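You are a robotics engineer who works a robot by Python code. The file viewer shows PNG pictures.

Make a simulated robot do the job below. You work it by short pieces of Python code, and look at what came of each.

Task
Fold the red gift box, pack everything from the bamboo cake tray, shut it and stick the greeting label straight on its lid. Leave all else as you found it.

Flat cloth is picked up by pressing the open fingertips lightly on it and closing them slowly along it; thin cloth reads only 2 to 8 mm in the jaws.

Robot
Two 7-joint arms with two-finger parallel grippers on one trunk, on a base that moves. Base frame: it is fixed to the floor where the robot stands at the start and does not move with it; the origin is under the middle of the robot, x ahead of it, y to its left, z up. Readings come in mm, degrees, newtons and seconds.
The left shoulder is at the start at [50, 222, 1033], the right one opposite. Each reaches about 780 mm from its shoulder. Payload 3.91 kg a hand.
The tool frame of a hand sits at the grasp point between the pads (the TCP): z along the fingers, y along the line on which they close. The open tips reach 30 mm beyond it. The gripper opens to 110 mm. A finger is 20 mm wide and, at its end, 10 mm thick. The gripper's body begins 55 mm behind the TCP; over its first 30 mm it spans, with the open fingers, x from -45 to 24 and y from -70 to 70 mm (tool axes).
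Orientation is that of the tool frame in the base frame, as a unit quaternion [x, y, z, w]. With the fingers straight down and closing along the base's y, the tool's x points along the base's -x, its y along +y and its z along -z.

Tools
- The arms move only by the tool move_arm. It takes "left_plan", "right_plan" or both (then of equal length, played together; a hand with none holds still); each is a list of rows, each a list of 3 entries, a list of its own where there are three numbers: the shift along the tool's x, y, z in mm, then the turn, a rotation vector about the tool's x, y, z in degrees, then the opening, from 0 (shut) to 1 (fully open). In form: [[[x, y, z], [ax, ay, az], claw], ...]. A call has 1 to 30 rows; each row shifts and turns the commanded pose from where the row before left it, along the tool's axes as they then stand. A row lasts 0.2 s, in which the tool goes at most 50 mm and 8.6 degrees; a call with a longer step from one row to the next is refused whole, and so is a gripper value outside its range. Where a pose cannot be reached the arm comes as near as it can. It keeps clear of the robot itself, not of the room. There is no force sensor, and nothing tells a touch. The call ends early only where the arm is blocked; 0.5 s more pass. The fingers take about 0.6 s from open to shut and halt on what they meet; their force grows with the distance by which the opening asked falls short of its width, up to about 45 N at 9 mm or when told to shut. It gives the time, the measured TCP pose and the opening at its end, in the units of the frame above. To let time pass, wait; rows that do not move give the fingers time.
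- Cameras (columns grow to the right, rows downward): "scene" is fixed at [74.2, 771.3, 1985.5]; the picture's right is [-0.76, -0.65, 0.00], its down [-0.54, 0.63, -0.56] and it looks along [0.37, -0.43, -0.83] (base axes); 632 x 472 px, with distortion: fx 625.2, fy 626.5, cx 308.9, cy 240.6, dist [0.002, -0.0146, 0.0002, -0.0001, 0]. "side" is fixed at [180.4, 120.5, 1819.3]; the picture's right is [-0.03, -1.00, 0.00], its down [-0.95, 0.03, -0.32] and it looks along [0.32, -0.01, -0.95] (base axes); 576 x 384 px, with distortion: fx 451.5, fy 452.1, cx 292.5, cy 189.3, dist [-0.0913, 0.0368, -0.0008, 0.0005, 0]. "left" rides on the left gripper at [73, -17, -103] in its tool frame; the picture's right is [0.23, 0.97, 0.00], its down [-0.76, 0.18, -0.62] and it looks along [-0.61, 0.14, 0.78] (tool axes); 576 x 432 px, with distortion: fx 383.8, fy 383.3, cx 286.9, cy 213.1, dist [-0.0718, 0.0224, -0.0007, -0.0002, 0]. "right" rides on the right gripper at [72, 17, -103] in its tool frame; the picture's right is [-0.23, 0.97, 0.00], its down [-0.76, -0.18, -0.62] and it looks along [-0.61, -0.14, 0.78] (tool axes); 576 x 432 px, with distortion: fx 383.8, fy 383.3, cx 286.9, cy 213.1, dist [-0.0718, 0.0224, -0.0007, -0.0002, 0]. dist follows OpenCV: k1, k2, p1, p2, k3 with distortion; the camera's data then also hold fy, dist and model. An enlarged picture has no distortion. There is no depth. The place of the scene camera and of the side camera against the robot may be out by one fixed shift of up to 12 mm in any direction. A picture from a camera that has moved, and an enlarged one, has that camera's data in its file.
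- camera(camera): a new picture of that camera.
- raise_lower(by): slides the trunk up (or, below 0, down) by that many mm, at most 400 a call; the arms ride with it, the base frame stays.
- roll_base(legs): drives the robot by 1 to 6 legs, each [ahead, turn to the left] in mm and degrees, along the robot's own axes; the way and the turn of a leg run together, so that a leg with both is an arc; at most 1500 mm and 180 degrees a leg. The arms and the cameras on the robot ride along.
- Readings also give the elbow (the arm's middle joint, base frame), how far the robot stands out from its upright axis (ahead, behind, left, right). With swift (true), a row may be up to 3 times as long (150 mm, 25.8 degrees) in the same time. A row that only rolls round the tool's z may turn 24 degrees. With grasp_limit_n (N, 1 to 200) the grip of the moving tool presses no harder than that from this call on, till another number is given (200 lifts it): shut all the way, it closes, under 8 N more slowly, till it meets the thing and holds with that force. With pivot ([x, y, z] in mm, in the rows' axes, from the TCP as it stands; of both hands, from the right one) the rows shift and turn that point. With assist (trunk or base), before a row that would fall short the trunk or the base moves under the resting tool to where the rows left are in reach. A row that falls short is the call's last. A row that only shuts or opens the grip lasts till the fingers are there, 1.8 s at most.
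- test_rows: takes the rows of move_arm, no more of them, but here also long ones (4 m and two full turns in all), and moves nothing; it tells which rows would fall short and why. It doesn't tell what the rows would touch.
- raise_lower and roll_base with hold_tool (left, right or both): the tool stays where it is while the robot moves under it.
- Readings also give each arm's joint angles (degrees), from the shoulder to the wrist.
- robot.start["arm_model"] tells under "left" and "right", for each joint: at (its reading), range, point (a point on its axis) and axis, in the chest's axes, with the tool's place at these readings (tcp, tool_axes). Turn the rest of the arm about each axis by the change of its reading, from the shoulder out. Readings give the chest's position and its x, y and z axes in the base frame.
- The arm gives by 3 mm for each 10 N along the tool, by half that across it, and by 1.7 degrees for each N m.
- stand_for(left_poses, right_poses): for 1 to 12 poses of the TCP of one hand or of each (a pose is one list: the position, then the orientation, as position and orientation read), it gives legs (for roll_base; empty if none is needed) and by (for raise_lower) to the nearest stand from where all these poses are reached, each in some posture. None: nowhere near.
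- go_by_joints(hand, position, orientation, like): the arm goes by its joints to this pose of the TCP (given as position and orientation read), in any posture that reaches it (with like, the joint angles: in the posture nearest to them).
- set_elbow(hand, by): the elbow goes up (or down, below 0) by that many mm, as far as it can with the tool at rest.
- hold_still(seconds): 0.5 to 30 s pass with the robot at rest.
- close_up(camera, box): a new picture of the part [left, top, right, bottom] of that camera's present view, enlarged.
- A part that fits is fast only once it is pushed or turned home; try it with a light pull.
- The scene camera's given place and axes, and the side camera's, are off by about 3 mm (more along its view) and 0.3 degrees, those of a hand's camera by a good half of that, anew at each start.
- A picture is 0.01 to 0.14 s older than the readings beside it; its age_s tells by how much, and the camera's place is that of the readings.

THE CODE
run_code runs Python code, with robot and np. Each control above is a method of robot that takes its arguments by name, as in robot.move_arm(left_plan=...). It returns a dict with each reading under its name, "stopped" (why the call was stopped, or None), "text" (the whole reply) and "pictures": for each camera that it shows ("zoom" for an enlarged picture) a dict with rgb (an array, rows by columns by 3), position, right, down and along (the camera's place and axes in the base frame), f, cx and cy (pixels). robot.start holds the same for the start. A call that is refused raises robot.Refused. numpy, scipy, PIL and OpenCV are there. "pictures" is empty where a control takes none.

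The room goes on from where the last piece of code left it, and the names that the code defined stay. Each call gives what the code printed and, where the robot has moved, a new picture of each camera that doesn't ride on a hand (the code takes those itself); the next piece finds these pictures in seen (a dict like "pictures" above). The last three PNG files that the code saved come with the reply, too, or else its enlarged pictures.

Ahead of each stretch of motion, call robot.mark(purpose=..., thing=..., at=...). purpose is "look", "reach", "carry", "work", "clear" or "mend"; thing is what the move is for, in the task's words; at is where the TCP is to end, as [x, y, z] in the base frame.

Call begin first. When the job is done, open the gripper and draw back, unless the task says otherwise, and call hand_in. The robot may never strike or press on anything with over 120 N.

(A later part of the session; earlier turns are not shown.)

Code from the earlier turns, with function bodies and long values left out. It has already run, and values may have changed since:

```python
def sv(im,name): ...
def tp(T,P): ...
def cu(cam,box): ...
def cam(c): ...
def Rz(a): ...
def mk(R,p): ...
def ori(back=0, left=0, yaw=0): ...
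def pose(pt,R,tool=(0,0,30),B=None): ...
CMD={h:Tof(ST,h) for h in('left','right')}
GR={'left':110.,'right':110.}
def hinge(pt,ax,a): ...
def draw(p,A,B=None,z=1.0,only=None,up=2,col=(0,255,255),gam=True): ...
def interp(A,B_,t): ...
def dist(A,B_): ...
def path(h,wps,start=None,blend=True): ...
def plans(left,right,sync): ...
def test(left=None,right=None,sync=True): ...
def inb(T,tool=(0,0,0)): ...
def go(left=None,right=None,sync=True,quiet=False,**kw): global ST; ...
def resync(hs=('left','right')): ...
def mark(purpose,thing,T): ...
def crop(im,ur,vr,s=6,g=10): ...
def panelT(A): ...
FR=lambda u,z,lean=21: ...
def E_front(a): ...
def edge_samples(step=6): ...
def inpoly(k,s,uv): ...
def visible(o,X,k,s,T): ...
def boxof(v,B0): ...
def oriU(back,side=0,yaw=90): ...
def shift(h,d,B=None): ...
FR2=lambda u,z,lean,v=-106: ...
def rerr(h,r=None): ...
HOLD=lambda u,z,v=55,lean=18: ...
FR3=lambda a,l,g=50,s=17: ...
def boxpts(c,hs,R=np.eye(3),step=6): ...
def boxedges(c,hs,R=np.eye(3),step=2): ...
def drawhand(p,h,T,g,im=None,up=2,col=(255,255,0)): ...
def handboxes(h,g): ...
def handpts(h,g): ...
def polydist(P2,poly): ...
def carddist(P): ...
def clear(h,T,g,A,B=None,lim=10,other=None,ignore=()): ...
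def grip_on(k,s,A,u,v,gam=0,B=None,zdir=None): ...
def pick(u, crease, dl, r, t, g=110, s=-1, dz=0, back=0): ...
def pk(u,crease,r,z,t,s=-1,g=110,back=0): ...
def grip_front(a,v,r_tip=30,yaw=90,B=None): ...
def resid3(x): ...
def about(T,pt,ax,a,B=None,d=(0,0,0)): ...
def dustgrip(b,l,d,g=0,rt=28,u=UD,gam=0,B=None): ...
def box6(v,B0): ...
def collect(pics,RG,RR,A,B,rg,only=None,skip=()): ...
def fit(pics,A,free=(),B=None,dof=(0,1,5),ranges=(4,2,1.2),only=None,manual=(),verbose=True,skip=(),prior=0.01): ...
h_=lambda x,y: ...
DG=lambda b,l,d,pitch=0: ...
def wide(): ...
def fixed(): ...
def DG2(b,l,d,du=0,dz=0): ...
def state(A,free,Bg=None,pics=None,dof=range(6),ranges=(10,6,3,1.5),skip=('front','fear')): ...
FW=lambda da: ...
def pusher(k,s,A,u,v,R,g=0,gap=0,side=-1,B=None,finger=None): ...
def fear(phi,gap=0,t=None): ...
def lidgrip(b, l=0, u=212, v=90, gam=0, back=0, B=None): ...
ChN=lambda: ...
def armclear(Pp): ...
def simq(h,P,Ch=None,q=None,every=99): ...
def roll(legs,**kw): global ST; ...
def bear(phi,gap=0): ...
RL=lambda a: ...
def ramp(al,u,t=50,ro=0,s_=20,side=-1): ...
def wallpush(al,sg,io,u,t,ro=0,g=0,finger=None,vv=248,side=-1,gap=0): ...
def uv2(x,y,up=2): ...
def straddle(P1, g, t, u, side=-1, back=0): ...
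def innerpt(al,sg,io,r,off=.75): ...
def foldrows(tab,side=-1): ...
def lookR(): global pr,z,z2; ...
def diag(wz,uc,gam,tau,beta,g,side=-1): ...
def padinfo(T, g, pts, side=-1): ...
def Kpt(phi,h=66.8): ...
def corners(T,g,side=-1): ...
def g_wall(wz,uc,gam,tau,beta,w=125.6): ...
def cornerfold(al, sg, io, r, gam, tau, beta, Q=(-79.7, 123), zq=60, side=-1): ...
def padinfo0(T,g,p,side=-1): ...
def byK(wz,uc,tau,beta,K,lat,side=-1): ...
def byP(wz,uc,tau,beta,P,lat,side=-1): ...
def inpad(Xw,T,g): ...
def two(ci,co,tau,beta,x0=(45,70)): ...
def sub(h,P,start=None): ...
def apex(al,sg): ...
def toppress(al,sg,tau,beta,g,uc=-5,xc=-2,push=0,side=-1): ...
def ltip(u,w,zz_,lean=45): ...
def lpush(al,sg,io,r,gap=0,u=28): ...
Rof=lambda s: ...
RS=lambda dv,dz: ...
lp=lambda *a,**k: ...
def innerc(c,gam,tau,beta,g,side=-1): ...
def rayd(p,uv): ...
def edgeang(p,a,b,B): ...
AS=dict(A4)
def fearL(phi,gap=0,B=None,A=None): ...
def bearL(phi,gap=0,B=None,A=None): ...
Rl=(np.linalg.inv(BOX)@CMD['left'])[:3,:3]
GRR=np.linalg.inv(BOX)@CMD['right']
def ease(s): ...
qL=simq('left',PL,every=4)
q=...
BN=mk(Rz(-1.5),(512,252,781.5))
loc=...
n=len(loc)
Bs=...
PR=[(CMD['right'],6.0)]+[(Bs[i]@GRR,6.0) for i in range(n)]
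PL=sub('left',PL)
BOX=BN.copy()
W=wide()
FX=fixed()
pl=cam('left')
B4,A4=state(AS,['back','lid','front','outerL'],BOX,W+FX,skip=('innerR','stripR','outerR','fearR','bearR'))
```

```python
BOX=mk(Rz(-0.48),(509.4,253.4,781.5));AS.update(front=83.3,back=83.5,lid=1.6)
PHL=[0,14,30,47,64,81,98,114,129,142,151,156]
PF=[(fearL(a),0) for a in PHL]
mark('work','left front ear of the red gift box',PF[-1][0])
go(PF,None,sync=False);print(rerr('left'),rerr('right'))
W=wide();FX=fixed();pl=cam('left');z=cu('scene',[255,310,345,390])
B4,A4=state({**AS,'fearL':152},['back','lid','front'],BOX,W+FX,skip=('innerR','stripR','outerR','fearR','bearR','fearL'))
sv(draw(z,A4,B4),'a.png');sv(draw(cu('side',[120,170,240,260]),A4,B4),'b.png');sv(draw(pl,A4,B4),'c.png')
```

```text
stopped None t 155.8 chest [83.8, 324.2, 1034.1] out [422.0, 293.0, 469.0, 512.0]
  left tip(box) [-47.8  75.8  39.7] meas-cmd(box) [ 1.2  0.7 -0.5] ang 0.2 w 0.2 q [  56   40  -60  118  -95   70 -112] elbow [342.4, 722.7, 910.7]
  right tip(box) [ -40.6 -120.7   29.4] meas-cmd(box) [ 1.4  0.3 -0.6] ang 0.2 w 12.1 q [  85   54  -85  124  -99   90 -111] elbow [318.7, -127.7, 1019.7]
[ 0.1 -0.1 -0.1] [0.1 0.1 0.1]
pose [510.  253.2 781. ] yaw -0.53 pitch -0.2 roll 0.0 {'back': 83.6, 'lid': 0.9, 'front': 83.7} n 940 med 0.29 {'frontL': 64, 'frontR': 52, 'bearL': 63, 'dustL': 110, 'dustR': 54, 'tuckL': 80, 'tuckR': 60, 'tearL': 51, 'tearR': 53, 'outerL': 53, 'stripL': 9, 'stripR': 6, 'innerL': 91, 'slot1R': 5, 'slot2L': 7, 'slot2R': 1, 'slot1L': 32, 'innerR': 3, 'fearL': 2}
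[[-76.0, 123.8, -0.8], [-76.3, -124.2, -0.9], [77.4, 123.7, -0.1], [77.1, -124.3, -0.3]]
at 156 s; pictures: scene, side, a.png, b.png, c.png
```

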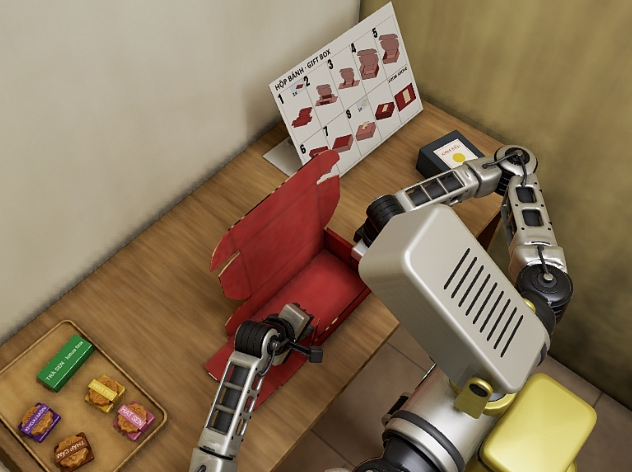

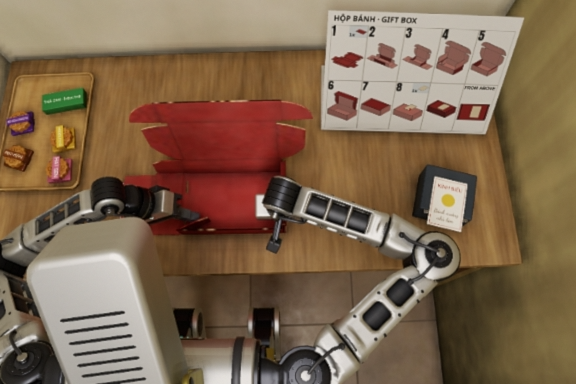

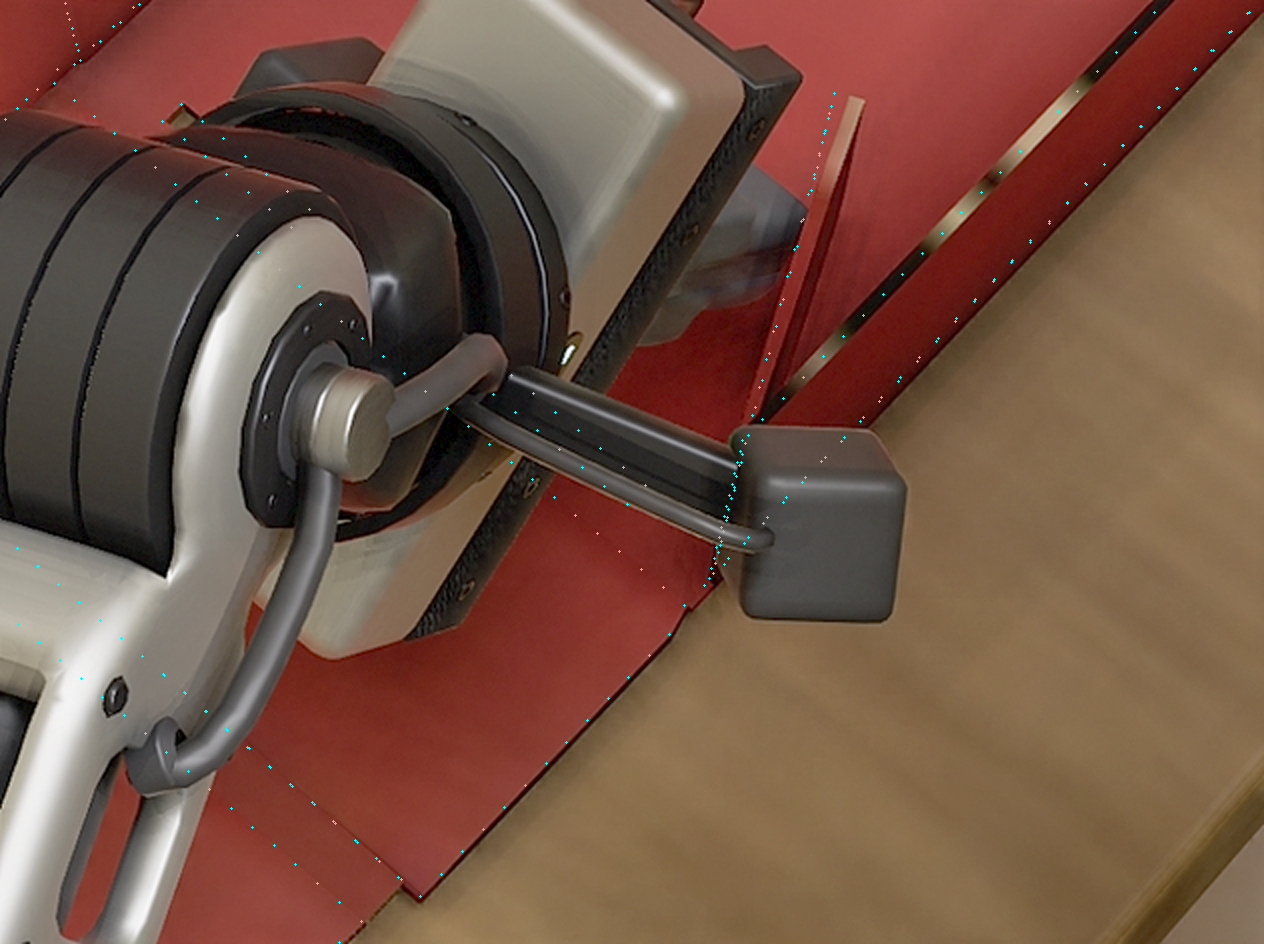

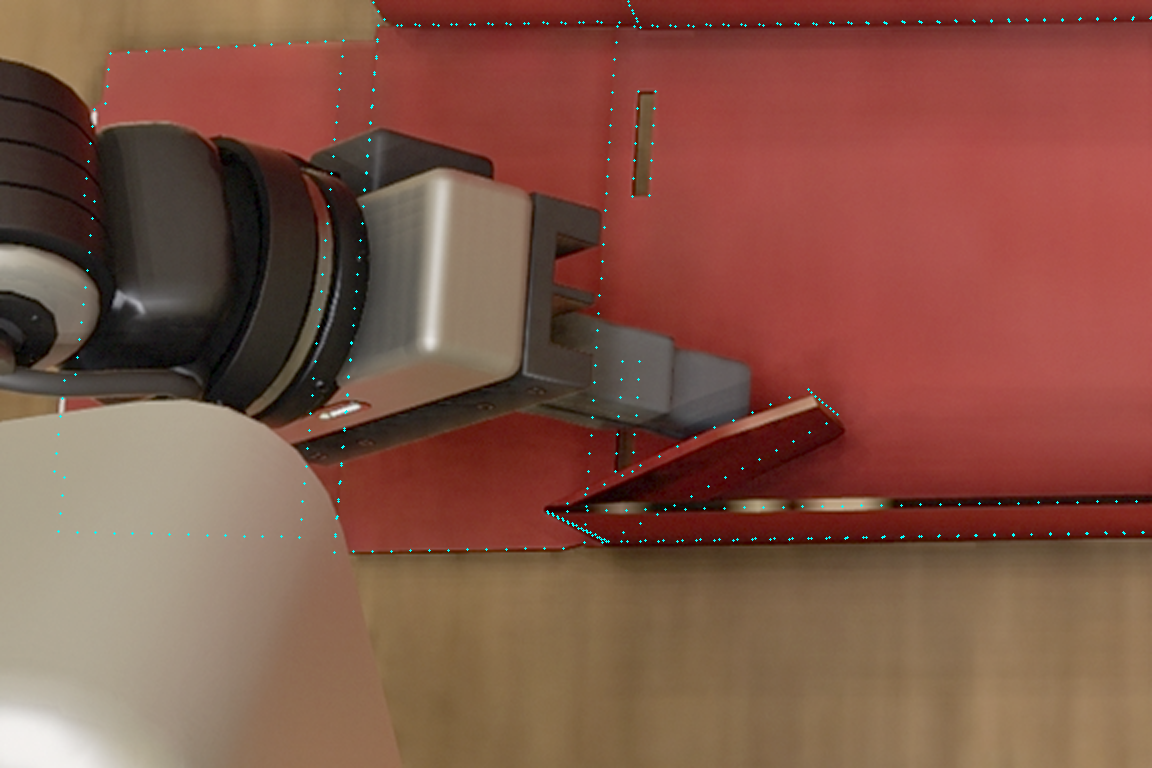

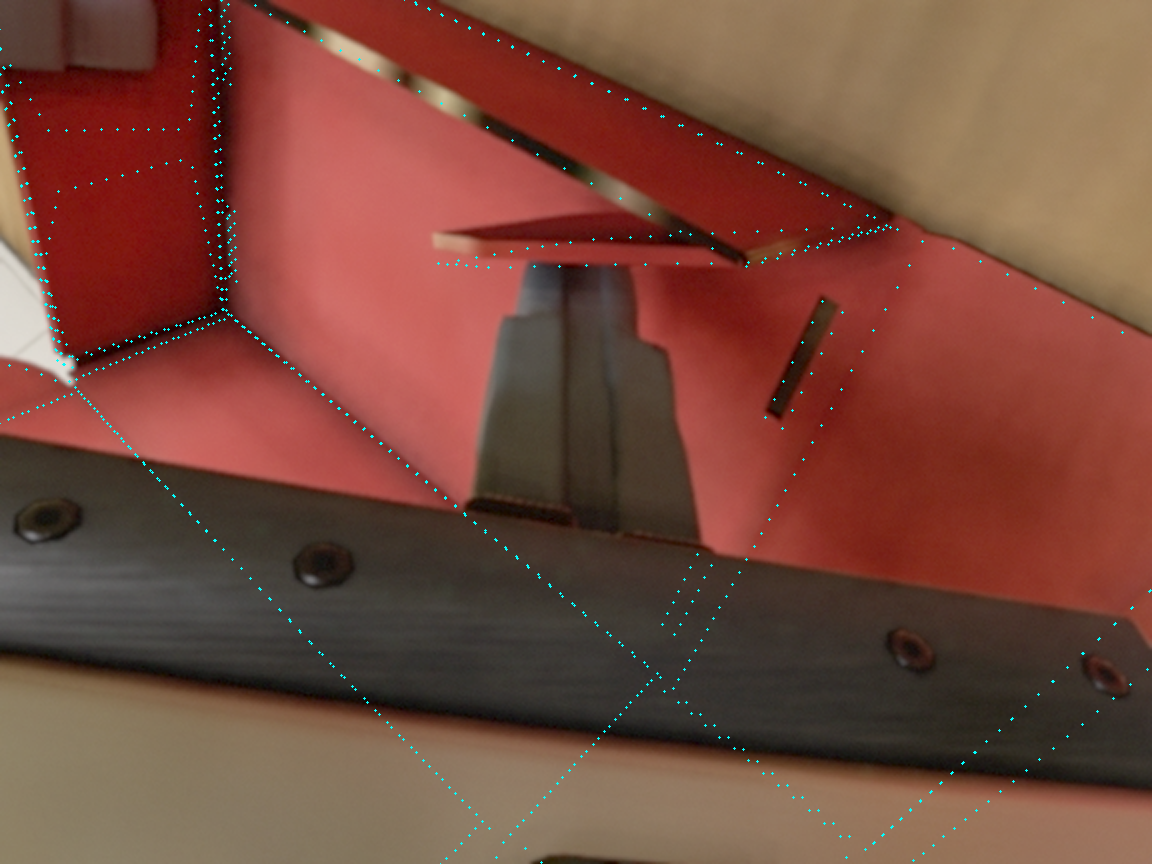

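```python
PL=[(fearL(a,gp),0) for a,gp in[(136,0),(112,0),(88,0),(70,2)]]
PL+=path('left',[(pose((10,190,50),ori(0,47)),0,32,30),(pose((72,209,46),ori(0,52)),0,30,15),(pose((105,204,39),ori(0,52)),0,20,12),(pusher('bear',1,{**AS,'bearL':0},76.7+36,117.6+54,ori(0,52),gap=7),0,16)],start=PL[-1])
for i,(T,g) in enumerate(PL[3:]):
    c=clear('left',T,g,{**AS,'fearL':82},lim=10)
    if c: print(i,c)
simq('left',PL,every=3);t=test(PL,None,sync=False);print(t)
if 'every row is in reach' in t:
    mark('reach','left back ear of the red gift box',PL[-1][0])
    go(PL,None,sync=False)
    W=wide();FX=fixed();pl=cam('left');z=cu('side',[120,170,240,260]);z2=cu('scene',[255,310,345,390])
    B4,A4=state({**AS,'fearL':84},['back','lid','front','fearL'],BOX,W+FX+[z,z2],dof=(0,1,5),skip=('innerR','stripR','outerR','fearR','bearR'))
    sv(draw(z2,A4,B4),'a.png');sv(draw(z,A4,B4),'b.png');sv(draw(pl,A4,B4),'c.png')
```

```text
6 {'tip-1>bearL': 9.6}
8 {'tip+1>bearL': 9.7, 'tip-1>bearL': 8.4}
9 {'tip+1>bearL': 6.2, 'fin+1>bearL': 7.0, 'tip-1>bearL': 5.6, 'fin-1>bearL': 7.0}
   left 0 [  56   41  -58  116  -92   71 -116] err 0 0 elbow [341. 727. 913.]
   left 3 [  53   52  -54  117  -85   71 -125] err 0 0 elbow [305. 767. 926.]
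   left 6 [  52   52  -49   98  -72   73 -146] err 0 0 elbow [303. 768. 923.]
   left 9 [  57   42  -49   77  -70   78 -157] err 0 0 elbow [339. 732. 918.]
   left 12 [  57   38  -51   77  -73   75 -155] err 0 0 elbow [351. 715. 913.]
   arm clearance {}
13 rows: every row is in reach
stopped None t 159.0 chest [83.8, 324.2, 1034.1] out [572.0, 293.0, 463.0, 512.0]
  left tip(box) [101.  170.1  33.7] meas-cmd(box) [ 2.  -1.6 -0.6] ang 0.7 w 0.2 q [  57   37  -50   76  -74   76 -156] elbow [353.1, 710.4, 912.4]
  right tip(box) [ -40.5 -120.4   29.4] meas-cmd(box) [ 1.5  0.5 -0.6] ang 0.3 w 12.1 q [  85   54  -85  124  -99   90 -111] elbow [318.7, -127.7, 1019.7]
pose [509.6 253.4 781.5] yaw -0.38 pitch 0.0 roll 0.0 {'back': 83.9, 'lid': 0.7, 'front': 83.4, 'fearL': 92.3} n 1121 med 0.27 {'frontL': 84, 'frontR': 58, 'bearL': 58, 'dustL': 110, 'dustR': 53, 'tuckL': 80, 'tuckR': 62, 'tearL': 48, 'tearR': 55, 'outerL': 77, 'stripL': 11, 'stripR': 5, 'innerL': 119, 'slot1L': 93, 'slot1R': 5, 'slot2R': 1, 'fearL': 13, 'slot2L': 33, 'innerR': 3}
[[-76.7, 123.8, 0.0], [-76.3, -124.2, 0.0], [76.7, 124.1, 0.0], [77.1, -123.9, 0.0]]
at 159 s; pictures: scene, side, a.png, b.png, c.png
```

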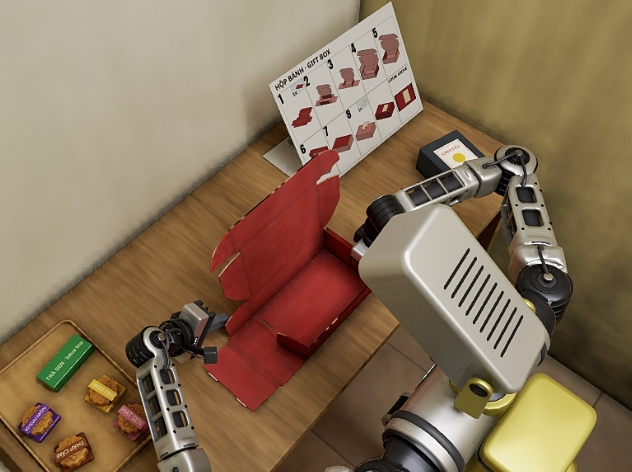

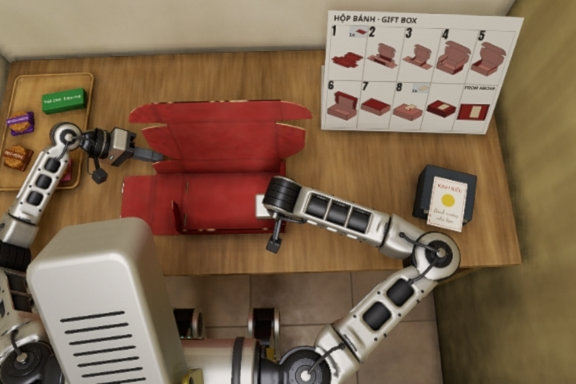

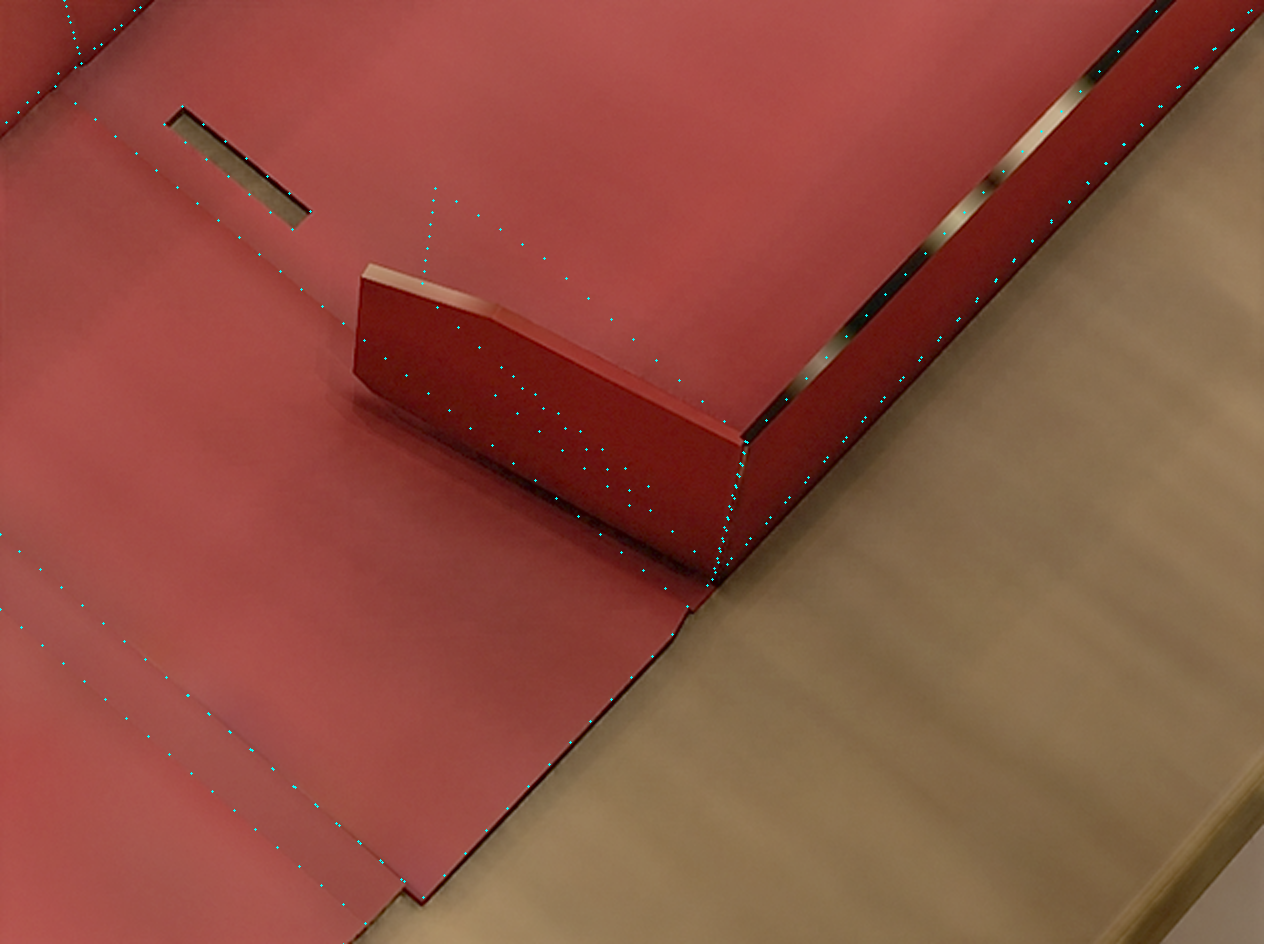

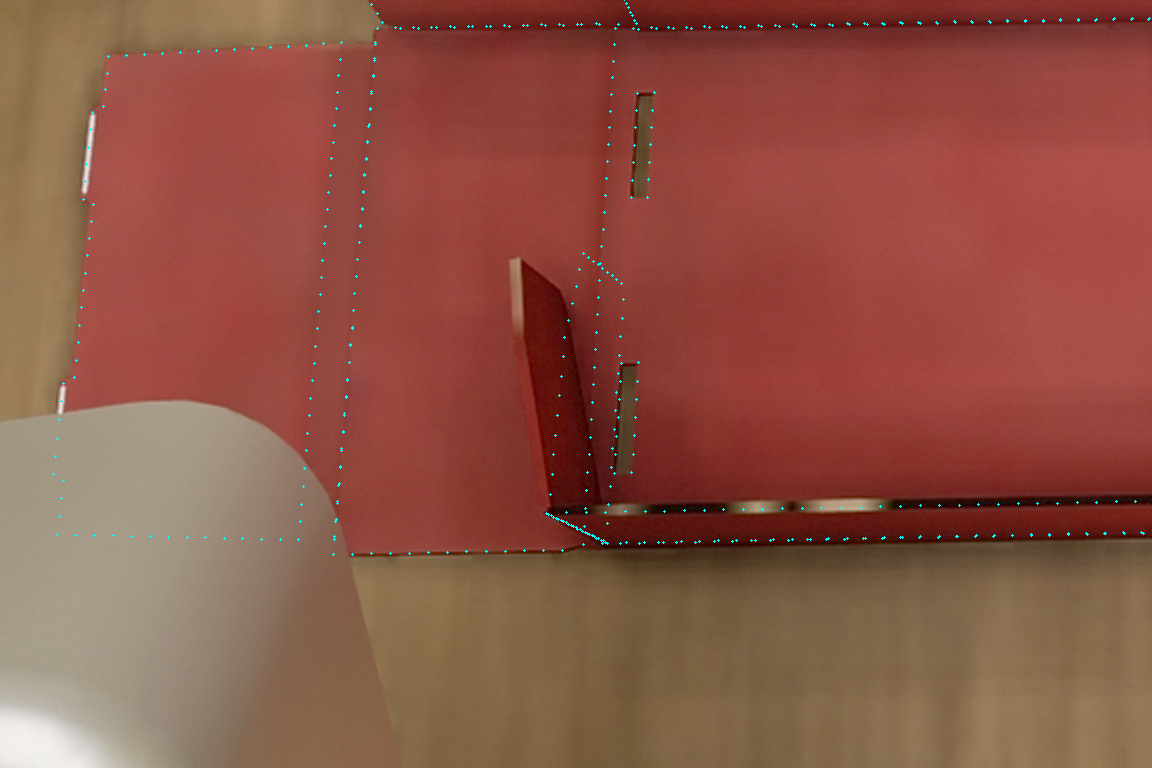

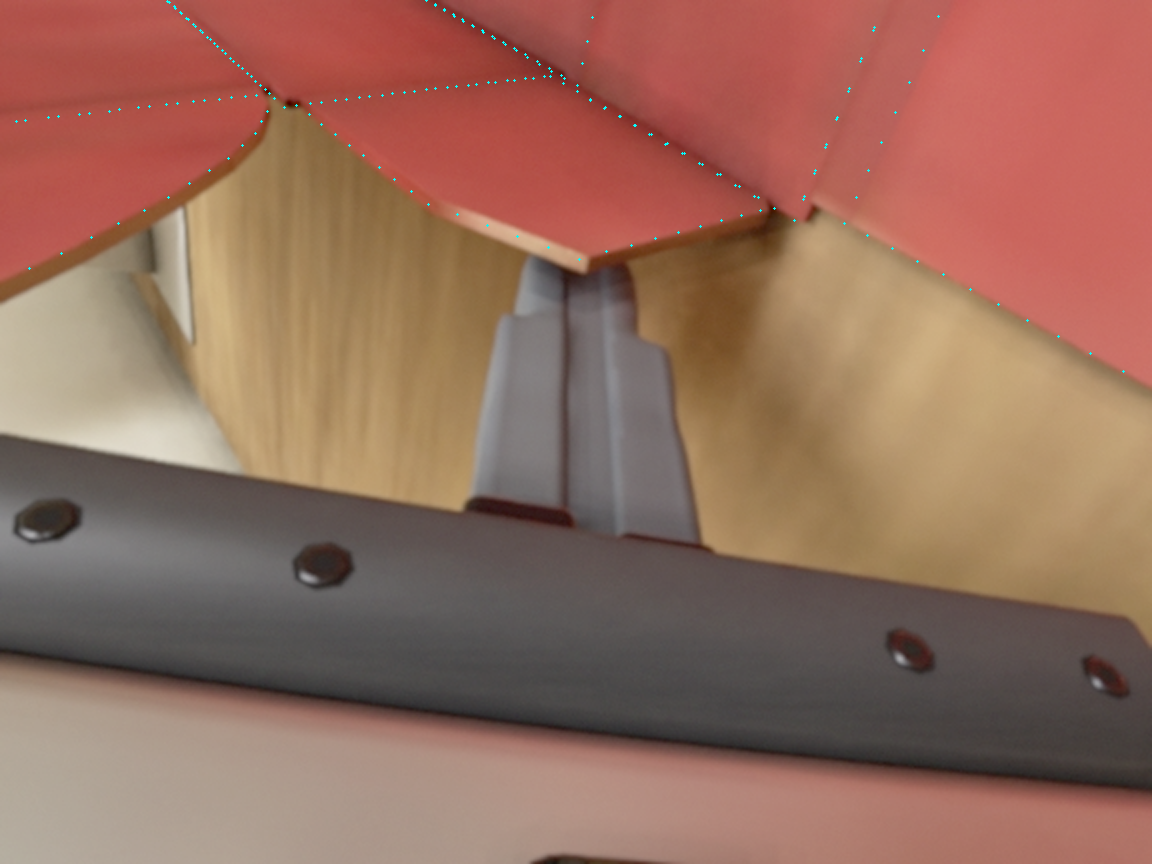

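```python
AS.update(fearL=79,back=83.8,lid=0.9)
def bearL(phi,gap=0,B=None,A=None):
    return pusher('bear',1,{**(A or AS),'bearL':phi},76.7+36,117.6+52,ori(np.interp(phi,[20,100],[0,9]),np.interp(phi,[0,90],[52,48])),gap=gap,B=B)
PF=[(bearL(a),0) for a in [8,22,37,53,69,85,101,116,130,142,151,156]]
for a,(T,g) in zip([8,22,37,53,69,85,101,116,130,142,151,156],PF):
    c=clear('left',T,g,{**AS,'bearL':a},lim=10,ignore=[('tip','bearL'),('fin','bearL')])
    if c: print(a,c)
t=test(PF,None,sync=False);print(t)
if 'every row is in reach' in t:
    mark('work','left back ear of the red gift box',PF[-1][0])
    go(PF,None,sync=False);print(rerr('left'),rerr('right'))
    W=wide();FX=fixed();pl=cam('left');z=cu('side',[120,150,240,240])
    B4,A4=state({**AS,'bearL':154},['back','lid','front'],BOX,W+FX,dof=(0,1,5),skip=('innerR','stripR','outerR','fearR','bearR','fearL','bearL'))
    sv(draw(W[0],A4,B4),'a.png');sv(draw(z,A4,B4),'b.png');sv(draw(pl,A4,B4),'c.png')
```

```text
156 {'motor>dustL': 9.9}
12 rows: every row is in reach
stopped None t 161.7 chest [83.3, 325.1, 1033.5] out [507.0, 293.0, 460.0, 512.0]
  left tip(box) [48.9 74.1 40.2] meas-cmd(box) [-0.5 -0.4  0.3] ang 0.5 w 0.2 q [  56   37  -58  102  -94   60 -125] elbow [351.1, 708.3, 905.1]
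  right tip(box) [ -40.3 -120.6   29.5] meas-cmd(box) [ 1.7  0.3 -0.5] ang 0.4 w 12.1 q [  85   54  -85  124  -98   90 -110] elbow [318.4, -128.8, 1018.4]
[ 0.  -0.1 -0.5] [ 0.3  0.1 -0.2]
pose [509.6 253.  781.5] yaw -0.35 pitch 0.0 roll 0.0 {'back': 83.1, 'lid': 1.9, 'front': 83.4} n 761 med 0.29 {'frontL': 53, 'frontR': 52, 'bearL': 5, 'dustR': 52, 'dustL': 66, 'tuckL': 80, 'tuckR': 60, 'tearL': 50, 'tearR': 56, 'outerL': 50, 'stripL': 3, 'stripR': 6, 'innerL': 49, 'slot1L': 51, 'slot1R': 5, 'slot2R': 1, 'slot2L': 21, 'innerR': 3}
[[-76.7, 123.5, 0.0], [-76.2, -124.5, 0.0], [76.7, 123.8, 0.0], [77.2, -124.2, 0.0]]
at 162 s; pictures: scene, side, a.png, b.png, c.png
```

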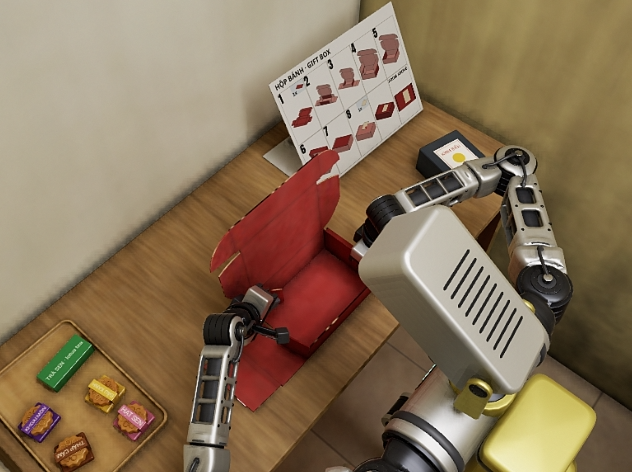

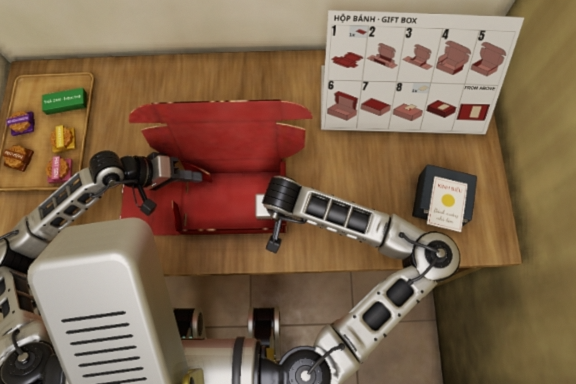

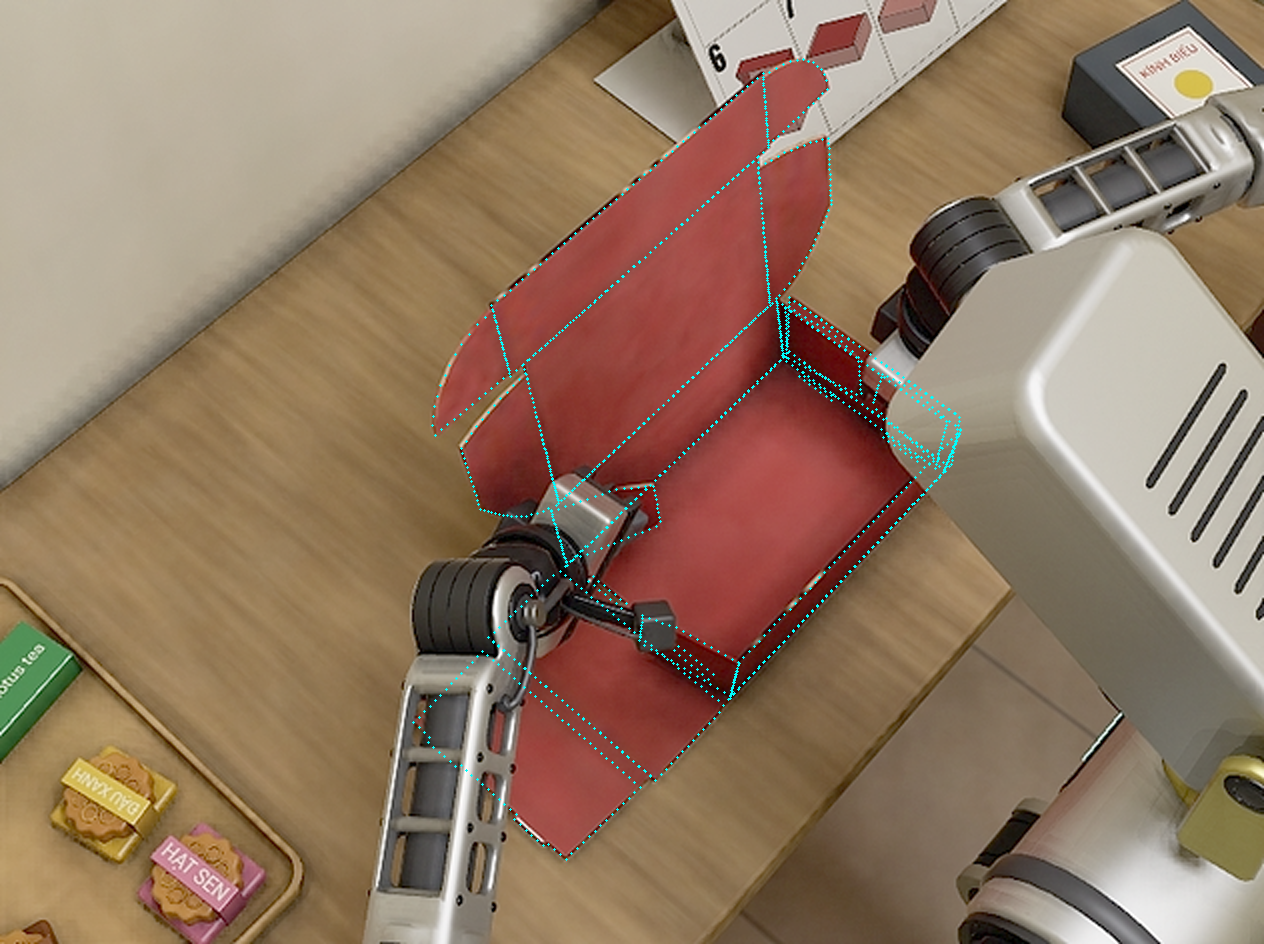

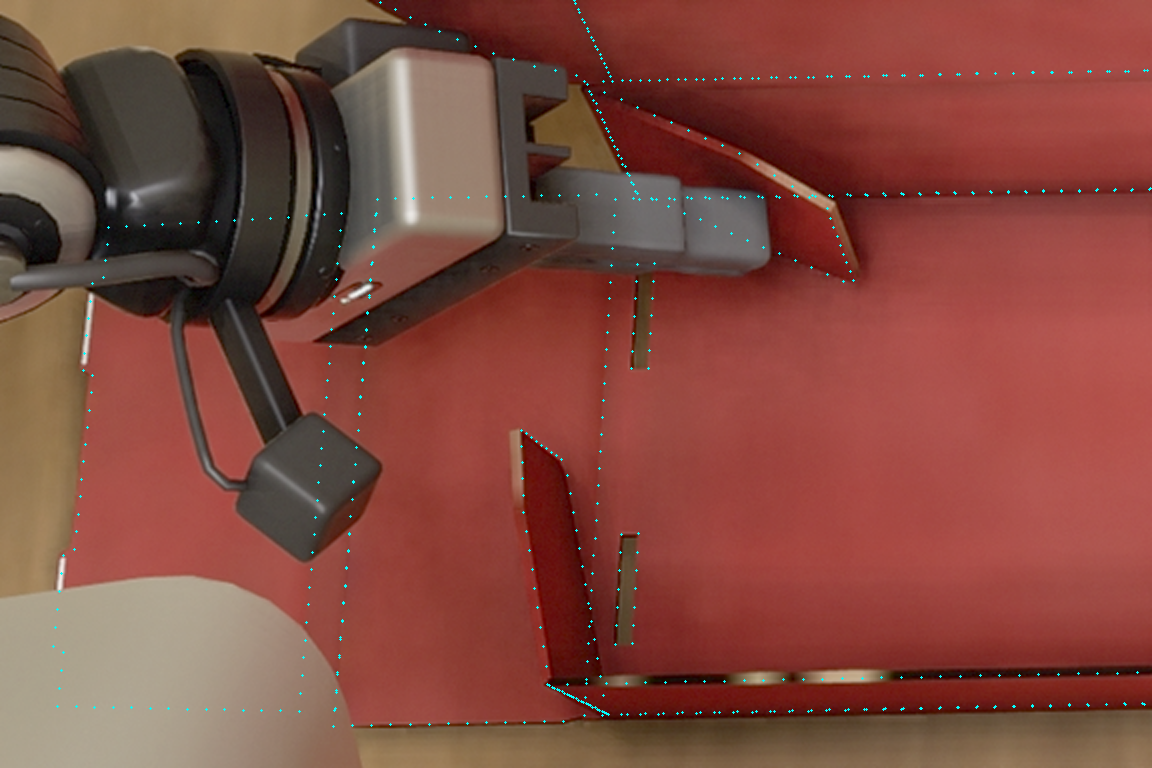

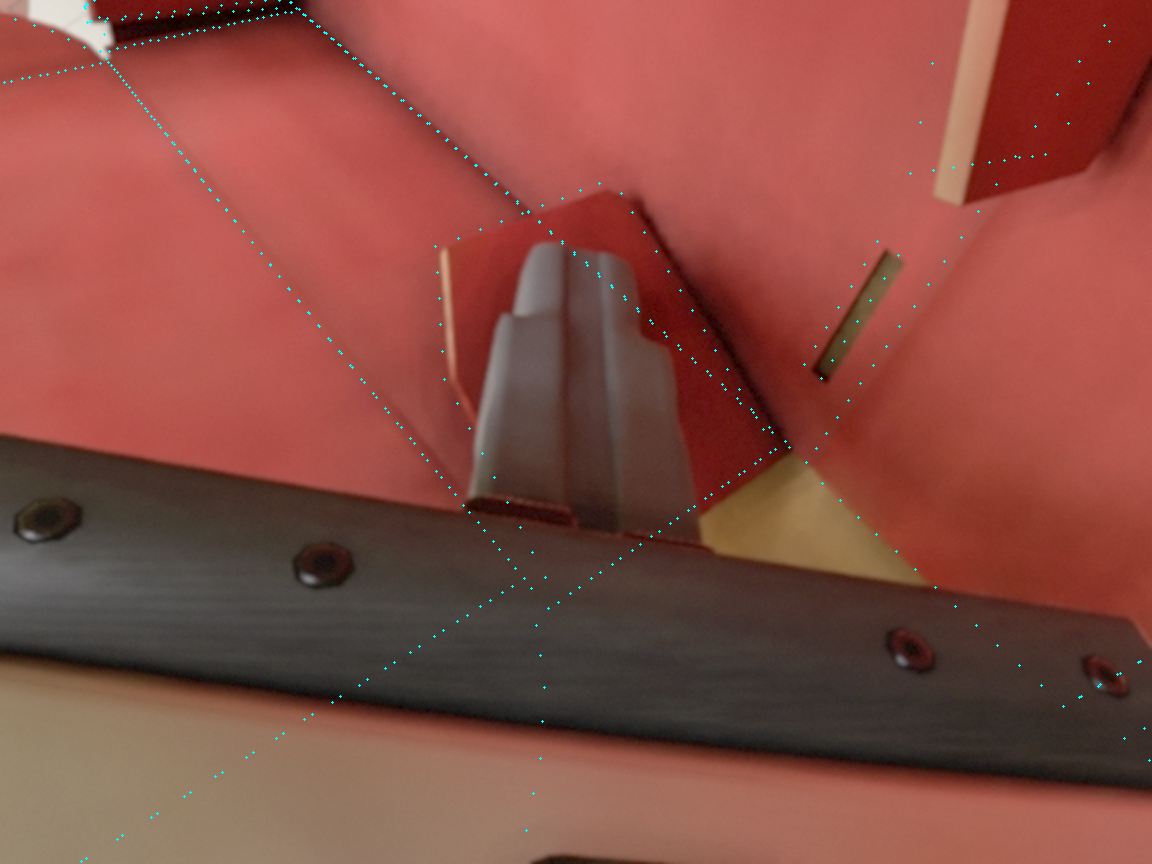

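```python
BOX=mk(Rz(-0.4),(509.6,253.2,781.5));AS.update(bearL=79,back=83.5,lid=1.3)
TRAY=np.array([[550,635],[885,635],[885,860],[550,860.]])
def trayclear(h,T,g,ztop=806):
    P=tp(T,np.vstack(list(handpts(h,g).values())))
    return round(float(np.hypot(polydist(P[:,:2],TRAY),np.maximum(P[:,2]-ztop,0)).min()),1)
UR=-8
PL0=[(bearL(a,gp),0) for a,gp in[(136,0),(112,0),(88,0),(70,2)]]
PL0+=path('left',[(pose((15,205,46),ori(2,48)),0,35,30),(pose((UR,290,32),ori(0,46)),0,35,15),(pose((UR,289,11),ori(0,46)),0,11)],start=PL0[-1])
GR1=CMD['right'].copy()
RT=lambda a:about(GR1,(0,-125,0),(1,0,0),a,d=(0,0,min(a,1)*.5))
PR0=[(GR1,6)]*(len(PL0)-3)+[(RT(a),6) for a in(1.5,3.5,5.5,7)]
for i,(T,g) in enumerate(PL0): print(i,inb(T,(0,0,30)).round(),trayclear('left',T,0),clear('left',T,g,AS,lim=10) if i>2 else '')
qL=simq('left',PL0,every=4);simq('right',PR0);print(test(PL0,PR0,sync=False))
def hp(T,g): return tp(np.linalg.inv(BOX)@T,[(0,0,30)])
PL1=path('left',[(pose((UR,260,11),ori(0,46)),0,14)],start=PL0[-1])+[(ramp(a,UR,46,side=1),0) for a in (14,19,25,31,37)]
SW=[(43,3,2,UR,46),(50,5,3,UR,46),(57,7,4,UR+2,46),(64,8,5,UR+5,46)]
PL1+=[(wallpush(*a,side=1),0) for a in SW]
for T,g in PL1: print(inb(T,(0,0,30)).round(),trayclear('left',T,0),end=' | ')
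simq('left',PL1,q=qL,every=3)
```

```text
0 [37. 88. 41.] 161.4 
1 [ 30. 106.  42.] 149.0 
2 [ 29. 128.  42.] 130.4 
3 [ 37. 147.  42.] 112.1 {}
4 [ 26. 176.  44.] 93.9 {}
5 [ 15. 206.  44.] 75.4 {}
6 [  7. 235.  41.] 53.4 {}
7 [ -1. 265.  36.] 34.7 {}
8 [ -7. 286.  30.] 30.2 {}
9 [ -8. 289.  21.] 25.2 {}
10 [ -8. 289.  11.] 21.9 {'tip+1>table': 3.8}
   left 0 [  55   40  -57  106  -94   59 -124] err 0 0 elbow [340. 724. 906.]
   left 4 [  51   52  -51  103  -76   66 -141] err 0 0 elbow [300. 770. 922.]
   left 8 [  45   67  -46  101  -64   74 -158] err 0 0 elbow [241. 814. 951.]
   left 10 [  43   67  -47  100  -64   72 -160] err 0 0 elbow [239. 813. 946.]
   arm clearance {'wall': 29}
   right 11 [  83   59  -83  124  -96   84 -115] err 0 0 elbow [ 294. -146. 1015.]
   arm clearance {}
12 rows: every row is in reach
[ -8. 279.  11.] 22.0 | [ -8. 270.  11.] 23.8 | [ -8. 260.  11.] 27.3 | [ -8. 259.  15.] 29.2 | [ -8. 256.  27.] 37.9 | [ -8. 250.  41.] 50.1 | [ -8. 243.  55.] 64.0 | [ -8. 234.  68.] 78.6 | [ -8. 219.  82.] 98.2 | [ -8. 206.  95.] 116.0 | [ -6. 191. 106.] 133.4 | [ -3. 176. 114.] 149.6 |    left 0 [  43   66  -47  101  -65   71 -159] err 0 0 elbow [242. 811. 944.]
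   left 3 [  44   64  -48  103  -67   70 -155] err 0 0 elbow [250. 806. 940.]
   left 6 [  49   63  -47  106  -67   73 -148] err 0 0 elbow [261. 803. 947.]
   left 9 [  56   58  -47  109  -69   75 -137] err 0 0 elbow [287. 790. 950.]
   left 11 [  60   53  -49  108  -72   76 -131] err 0 0 elbow [311. 774. 950.]
   arm clearance {'wall': 32}
at 162 s; pictures: scene, side
```

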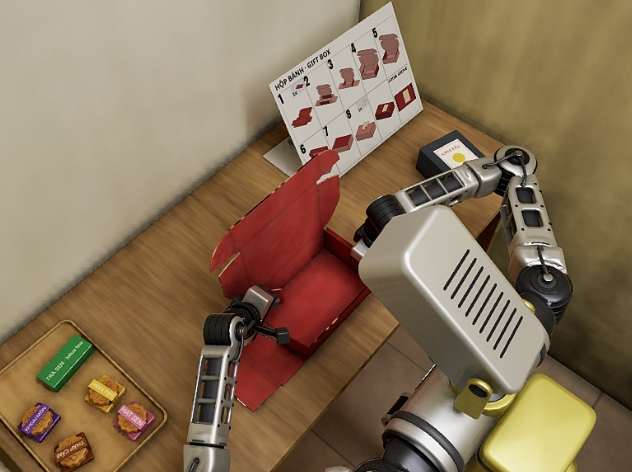

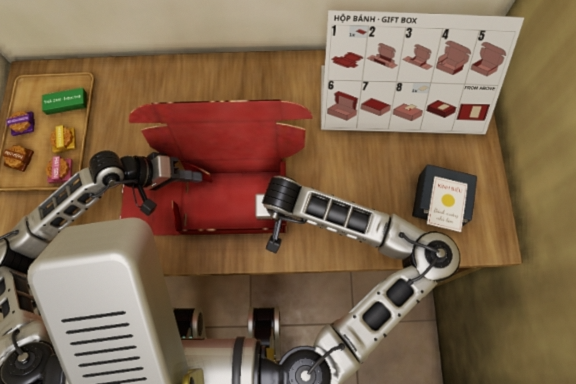

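```python
PL0=[(bearL(a,gp),0) for a,gp in[(136,0),(112,0),(88,0),(70,2)]]
PL0+=path('left',[(pose((15,205,46),ori(2,48)),0,35,30),(pose((UR,290,32),ori(0,46)),0,35,15),(pose((UR,289,13),ori(0,46)),0,11)],start=PL0[-1])
PR0=[(GR1,6)]*(len(PL0)-3)+[(RT(a),6) for a in(1.5,3.5,5.5,7)]
mark('reach','left side wall of the red gift box',PL0[-1][0])
go(PL0,PR0,sync=False)
W=wide();FX=fixed();pl=cam('left');pr=cam('right')
Bt=BOX@hinge((0,-125,0),(1,0,0),6)
B4,A4=state(AS,['back','lid','outerL'],Bt,W+FX,skip=('innerR','stripR','outerR','fearR','bearR','fearL','bearL'))
print('edge',tp(np.linalg.inv(BOX)@B4@panelT(A4)['inner',1],[(71,270.7,0),(0,270.7,0),(-71,270.7,0)]))
sv(draw(W[0],A4,B4),'a.png');sv(draw(pr,A4,B4),'b.png');sv(draw(pl,A4,B4),'c.png')
```

```text
stopped None t 164.8 chest [83.3, 325.1, 1033.5] out [463.0, 293.0, 558.0, 530.0]
  left tip(box) [ -5.9 291.   11.7] meas-cmd(box) [ 2.1  2.  -1.3] ang 0.2 w 0.2 q [  42   66  -45   99  -64   73 -160] elbow [237.4, 814.7, 942.8]
  right tip(box) [ -41.6 -124.9   28.9] meas-cmd(box) [ 0.9 -0.3 -1.8] ang 0.5 w 12.1 q [  83   59  -83  124  -96   84 -116] elbow [297.0, -144.3, 1015.3]
pose [508.8 252.1 795. ] yaw 0.05 pitch 0.3 roll 6.4 {'back': 83.8, 'lid': 0.9, 'outerL': 1.0} n 934 med 0.24 {'frontL': 63, 'frontR': 50, 'dustL': 117, 'dustR': 57, 'tuckL': 74, 'tuckR': 60, 'tearL': 56, 'tearR': 42, 'outerL': 110, 'stripL': 9, 'stripR': 4, 'innerL': 129, 'innerR': 3, 'slot1R': 14, 'slot1L': 26, 'slot2L': 20, 'bearL': 5}
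[[-78.4, 121.5, 27.5], [-76.6, -125.0, 0.1], [75.0, 122.7, 26.8], [76.8, -123.7, -0.6]]
edge [[ 68.3 268.2  45.6]
 [ -2.7 267.6  45.9]
 [-73.7 267.1  46.3]]
at 165 s; pictures: scene, side, a.png, b.png, c.png
```

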